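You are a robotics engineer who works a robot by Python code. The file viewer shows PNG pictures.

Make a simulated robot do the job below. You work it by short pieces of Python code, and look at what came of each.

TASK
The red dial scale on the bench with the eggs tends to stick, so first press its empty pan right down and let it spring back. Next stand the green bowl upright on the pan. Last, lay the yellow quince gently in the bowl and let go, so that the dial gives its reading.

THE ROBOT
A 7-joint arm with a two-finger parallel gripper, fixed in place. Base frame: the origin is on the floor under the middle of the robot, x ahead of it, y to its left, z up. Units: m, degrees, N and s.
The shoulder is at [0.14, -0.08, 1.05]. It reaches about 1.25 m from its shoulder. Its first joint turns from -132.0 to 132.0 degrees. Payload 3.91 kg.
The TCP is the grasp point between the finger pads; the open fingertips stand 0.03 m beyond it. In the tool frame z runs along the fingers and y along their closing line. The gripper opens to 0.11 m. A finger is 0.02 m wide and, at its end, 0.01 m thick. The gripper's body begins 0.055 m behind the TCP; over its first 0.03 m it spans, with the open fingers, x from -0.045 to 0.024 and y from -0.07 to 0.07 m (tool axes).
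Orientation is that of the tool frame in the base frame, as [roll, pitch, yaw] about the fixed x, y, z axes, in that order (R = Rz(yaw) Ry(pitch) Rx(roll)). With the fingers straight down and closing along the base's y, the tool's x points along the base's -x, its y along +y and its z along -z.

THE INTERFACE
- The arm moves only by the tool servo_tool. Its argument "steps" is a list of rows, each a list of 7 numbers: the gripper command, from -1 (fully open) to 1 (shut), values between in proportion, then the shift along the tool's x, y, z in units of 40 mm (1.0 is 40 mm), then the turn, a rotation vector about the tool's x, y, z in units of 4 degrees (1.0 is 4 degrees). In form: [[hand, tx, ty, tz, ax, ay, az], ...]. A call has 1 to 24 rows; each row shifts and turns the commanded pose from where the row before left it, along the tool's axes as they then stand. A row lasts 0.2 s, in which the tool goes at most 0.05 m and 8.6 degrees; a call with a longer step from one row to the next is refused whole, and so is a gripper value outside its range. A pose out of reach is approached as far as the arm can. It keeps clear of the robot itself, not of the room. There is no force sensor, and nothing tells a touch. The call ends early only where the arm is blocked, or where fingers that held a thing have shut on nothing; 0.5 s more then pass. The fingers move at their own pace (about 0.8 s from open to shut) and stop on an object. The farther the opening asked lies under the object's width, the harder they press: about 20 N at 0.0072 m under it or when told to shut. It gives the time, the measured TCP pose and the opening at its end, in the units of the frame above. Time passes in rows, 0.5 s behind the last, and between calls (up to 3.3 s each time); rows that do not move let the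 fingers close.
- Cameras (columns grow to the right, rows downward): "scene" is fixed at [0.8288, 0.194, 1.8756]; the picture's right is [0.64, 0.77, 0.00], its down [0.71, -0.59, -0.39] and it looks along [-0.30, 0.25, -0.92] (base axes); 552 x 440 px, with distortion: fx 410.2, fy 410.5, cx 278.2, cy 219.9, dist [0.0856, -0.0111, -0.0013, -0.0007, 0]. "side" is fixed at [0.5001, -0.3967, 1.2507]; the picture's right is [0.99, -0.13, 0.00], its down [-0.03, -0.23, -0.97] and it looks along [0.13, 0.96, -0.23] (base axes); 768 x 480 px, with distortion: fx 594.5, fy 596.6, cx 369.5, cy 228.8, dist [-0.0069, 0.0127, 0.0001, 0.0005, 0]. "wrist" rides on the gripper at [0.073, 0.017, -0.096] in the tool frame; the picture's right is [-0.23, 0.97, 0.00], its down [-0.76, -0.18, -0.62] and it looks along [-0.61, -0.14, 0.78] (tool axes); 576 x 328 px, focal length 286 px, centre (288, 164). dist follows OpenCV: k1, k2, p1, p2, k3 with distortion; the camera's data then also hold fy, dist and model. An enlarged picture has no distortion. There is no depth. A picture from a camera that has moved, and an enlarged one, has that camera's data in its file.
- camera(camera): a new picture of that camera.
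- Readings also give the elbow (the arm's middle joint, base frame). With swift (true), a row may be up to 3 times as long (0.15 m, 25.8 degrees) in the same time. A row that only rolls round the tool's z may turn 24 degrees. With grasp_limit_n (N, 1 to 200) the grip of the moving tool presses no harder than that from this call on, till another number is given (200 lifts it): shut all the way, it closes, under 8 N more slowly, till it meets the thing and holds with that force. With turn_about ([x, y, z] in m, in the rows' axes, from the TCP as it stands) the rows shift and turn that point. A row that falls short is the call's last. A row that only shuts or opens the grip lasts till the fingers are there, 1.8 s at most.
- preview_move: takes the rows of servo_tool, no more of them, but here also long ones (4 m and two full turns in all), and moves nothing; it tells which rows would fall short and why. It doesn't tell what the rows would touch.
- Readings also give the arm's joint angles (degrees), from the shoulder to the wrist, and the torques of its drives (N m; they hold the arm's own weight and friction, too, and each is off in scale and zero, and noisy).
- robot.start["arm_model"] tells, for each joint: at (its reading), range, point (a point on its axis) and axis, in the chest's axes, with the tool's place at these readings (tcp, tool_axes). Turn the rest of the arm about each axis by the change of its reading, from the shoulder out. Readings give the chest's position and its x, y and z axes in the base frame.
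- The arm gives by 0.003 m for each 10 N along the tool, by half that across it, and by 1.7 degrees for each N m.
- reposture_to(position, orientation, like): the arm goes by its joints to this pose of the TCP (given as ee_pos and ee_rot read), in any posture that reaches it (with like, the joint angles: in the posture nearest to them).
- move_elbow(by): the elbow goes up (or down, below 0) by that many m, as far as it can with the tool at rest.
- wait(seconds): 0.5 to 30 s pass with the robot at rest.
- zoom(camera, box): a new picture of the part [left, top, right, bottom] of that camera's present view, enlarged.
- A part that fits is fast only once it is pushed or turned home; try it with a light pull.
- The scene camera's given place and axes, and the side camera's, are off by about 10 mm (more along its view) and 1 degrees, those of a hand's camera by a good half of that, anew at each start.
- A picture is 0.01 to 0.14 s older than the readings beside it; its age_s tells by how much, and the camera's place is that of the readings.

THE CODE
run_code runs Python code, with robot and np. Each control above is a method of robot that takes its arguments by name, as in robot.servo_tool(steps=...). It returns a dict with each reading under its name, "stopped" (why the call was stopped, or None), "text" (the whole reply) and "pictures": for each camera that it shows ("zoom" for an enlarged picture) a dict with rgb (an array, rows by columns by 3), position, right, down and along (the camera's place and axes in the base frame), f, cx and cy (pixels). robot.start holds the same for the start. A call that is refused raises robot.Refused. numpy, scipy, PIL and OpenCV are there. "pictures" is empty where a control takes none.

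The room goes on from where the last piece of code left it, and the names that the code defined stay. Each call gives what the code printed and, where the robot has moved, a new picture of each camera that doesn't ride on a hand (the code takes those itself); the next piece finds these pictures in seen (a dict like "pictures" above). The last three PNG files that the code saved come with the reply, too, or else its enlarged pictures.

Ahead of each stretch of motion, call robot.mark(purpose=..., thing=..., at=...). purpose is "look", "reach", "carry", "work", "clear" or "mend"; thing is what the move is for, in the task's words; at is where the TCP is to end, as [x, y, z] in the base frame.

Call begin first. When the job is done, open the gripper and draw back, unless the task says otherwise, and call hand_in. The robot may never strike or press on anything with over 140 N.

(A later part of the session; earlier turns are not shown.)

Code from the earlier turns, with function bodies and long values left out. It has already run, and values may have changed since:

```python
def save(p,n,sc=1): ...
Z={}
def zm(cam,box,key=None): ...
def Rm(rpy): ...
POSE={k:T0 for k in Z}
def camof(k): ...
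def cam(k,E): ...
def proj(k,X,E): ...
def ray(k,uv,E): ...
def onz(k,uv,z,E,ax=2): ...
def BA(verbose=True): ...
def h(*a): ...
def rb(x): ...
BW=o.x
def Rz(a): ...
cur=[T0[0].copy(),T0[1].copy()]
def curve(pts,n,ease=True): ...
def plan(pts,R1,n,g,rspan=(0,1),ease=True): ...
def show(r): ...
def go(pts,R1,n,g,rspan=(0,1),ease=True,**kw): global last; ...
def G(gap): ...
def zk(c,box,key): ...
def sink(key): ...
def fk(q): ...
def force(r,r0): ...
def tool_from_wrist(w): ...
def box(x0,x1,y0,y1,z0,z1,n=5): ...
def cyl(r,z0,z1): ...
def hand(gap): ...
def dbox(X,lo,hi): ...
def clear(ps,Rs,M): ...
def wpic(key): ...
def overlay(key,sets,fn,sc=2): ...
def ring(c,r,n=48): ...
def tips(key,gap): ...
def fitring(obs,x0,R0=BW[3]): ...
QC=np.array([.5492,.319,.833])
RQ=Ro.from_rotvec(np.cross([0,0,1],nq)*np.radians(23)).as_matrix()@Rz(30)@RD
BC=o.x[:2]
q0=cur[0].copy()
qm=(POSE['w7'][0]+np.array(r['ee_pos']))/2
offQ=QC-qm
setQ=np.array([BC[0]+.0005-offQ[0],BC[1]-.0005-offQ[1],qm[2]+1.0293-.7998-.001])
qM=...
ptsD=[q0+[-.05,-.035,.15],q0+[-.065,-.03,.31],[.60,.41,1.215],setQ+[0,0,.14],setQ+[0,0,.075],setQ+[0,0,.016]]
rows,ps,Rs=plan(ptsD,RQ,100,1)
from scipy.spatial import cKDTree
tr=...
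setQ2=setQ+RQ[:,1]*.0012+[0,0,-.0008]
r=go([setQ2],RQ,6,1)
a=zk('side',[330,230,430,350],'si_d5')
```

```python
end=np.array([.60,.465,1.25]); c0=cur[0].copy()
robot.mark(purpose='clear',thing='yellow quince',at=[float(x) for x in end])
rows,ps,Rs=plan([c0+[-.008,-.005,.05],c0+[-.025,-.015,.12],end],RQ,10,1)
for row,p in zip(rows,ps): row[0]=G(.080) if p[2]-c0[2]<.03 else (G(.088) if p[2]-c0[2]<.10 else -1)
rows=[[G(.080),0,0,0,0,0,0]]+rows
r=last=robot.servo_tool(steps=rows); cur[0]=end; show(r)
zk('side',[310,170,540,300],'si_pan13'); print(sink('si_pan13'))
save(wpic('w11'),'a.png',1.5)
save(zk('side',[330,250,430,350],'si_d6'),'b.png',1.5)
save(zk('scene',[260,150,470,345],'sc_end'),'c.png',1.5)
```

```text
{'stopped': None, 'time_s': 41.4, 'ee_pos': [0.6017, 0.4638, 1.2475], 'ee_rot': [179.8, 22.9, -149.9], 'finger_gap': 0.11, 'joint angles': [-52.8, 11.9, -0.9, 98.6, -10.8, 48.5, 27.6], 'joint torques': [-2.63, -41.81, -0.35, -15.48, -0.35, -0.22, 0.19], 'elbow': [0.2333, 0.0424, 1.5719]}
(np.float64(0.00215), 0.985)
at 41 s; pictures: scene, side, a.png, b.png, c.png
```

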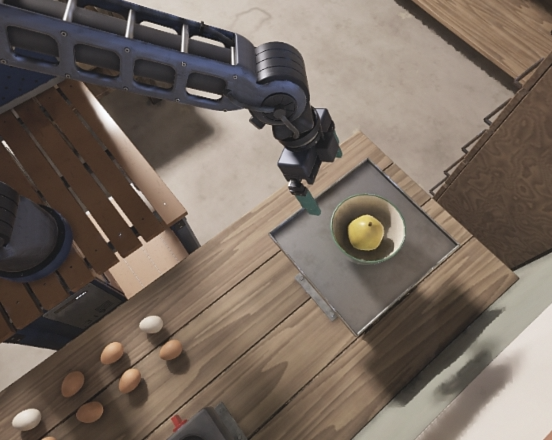

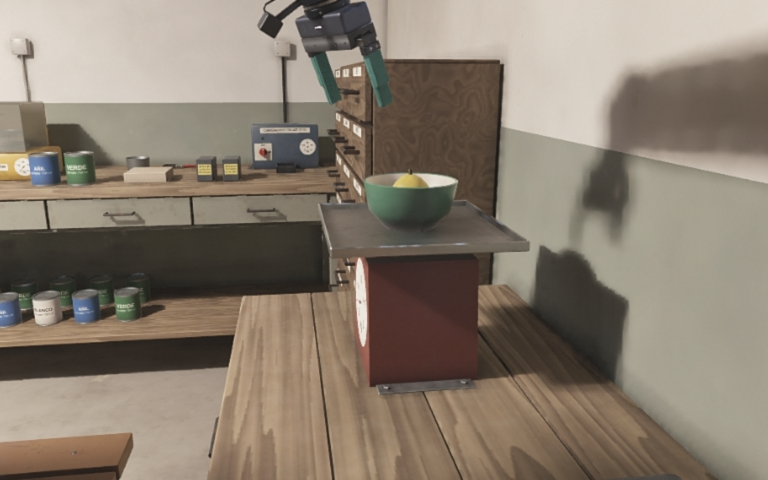

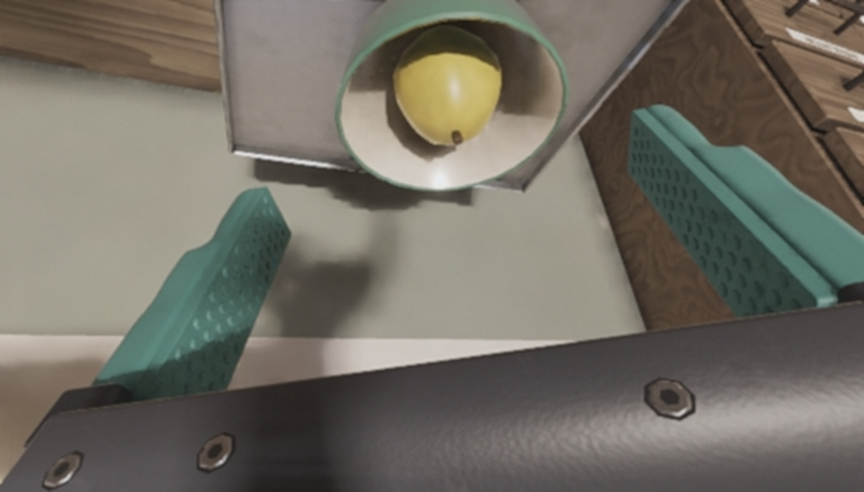

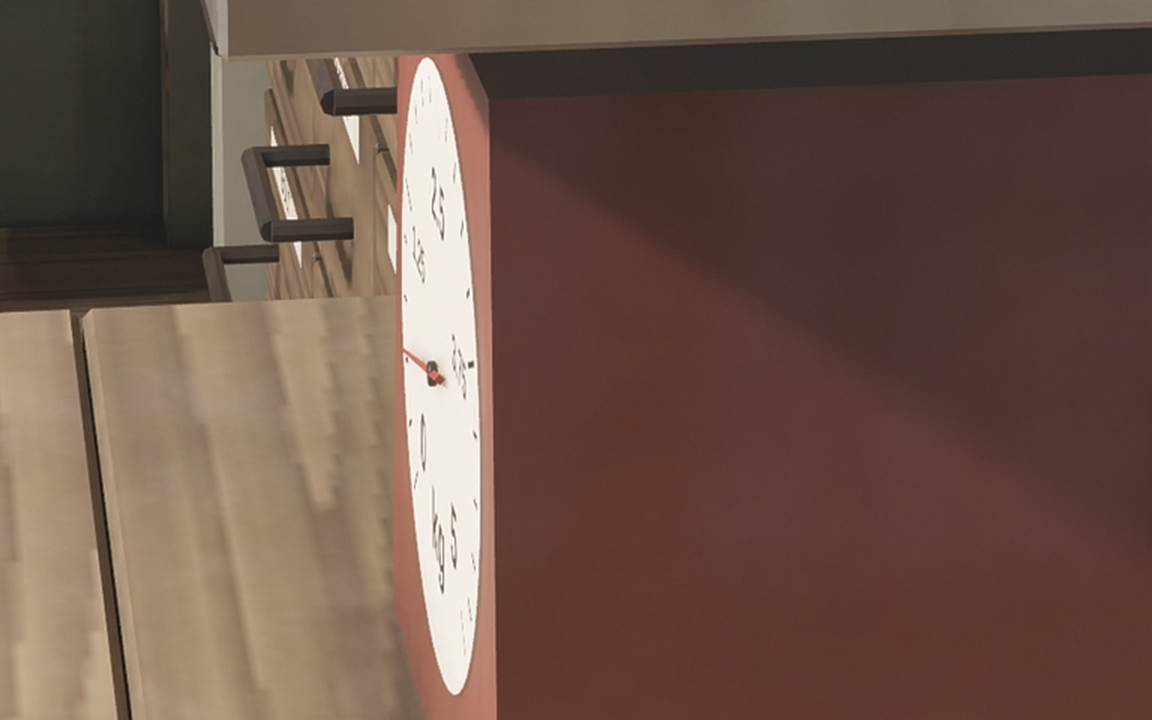

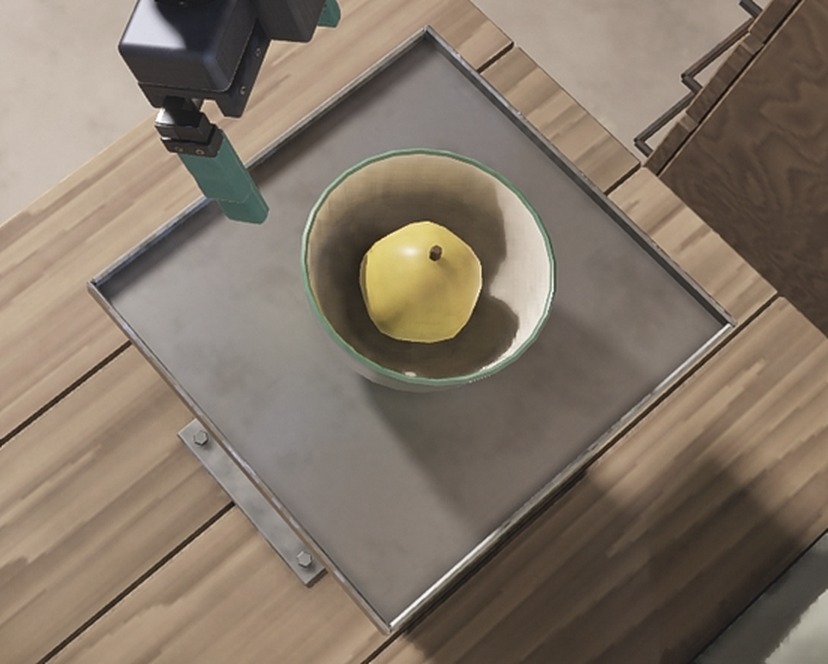

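Request:
hand_in()

```text
Handed in.
```

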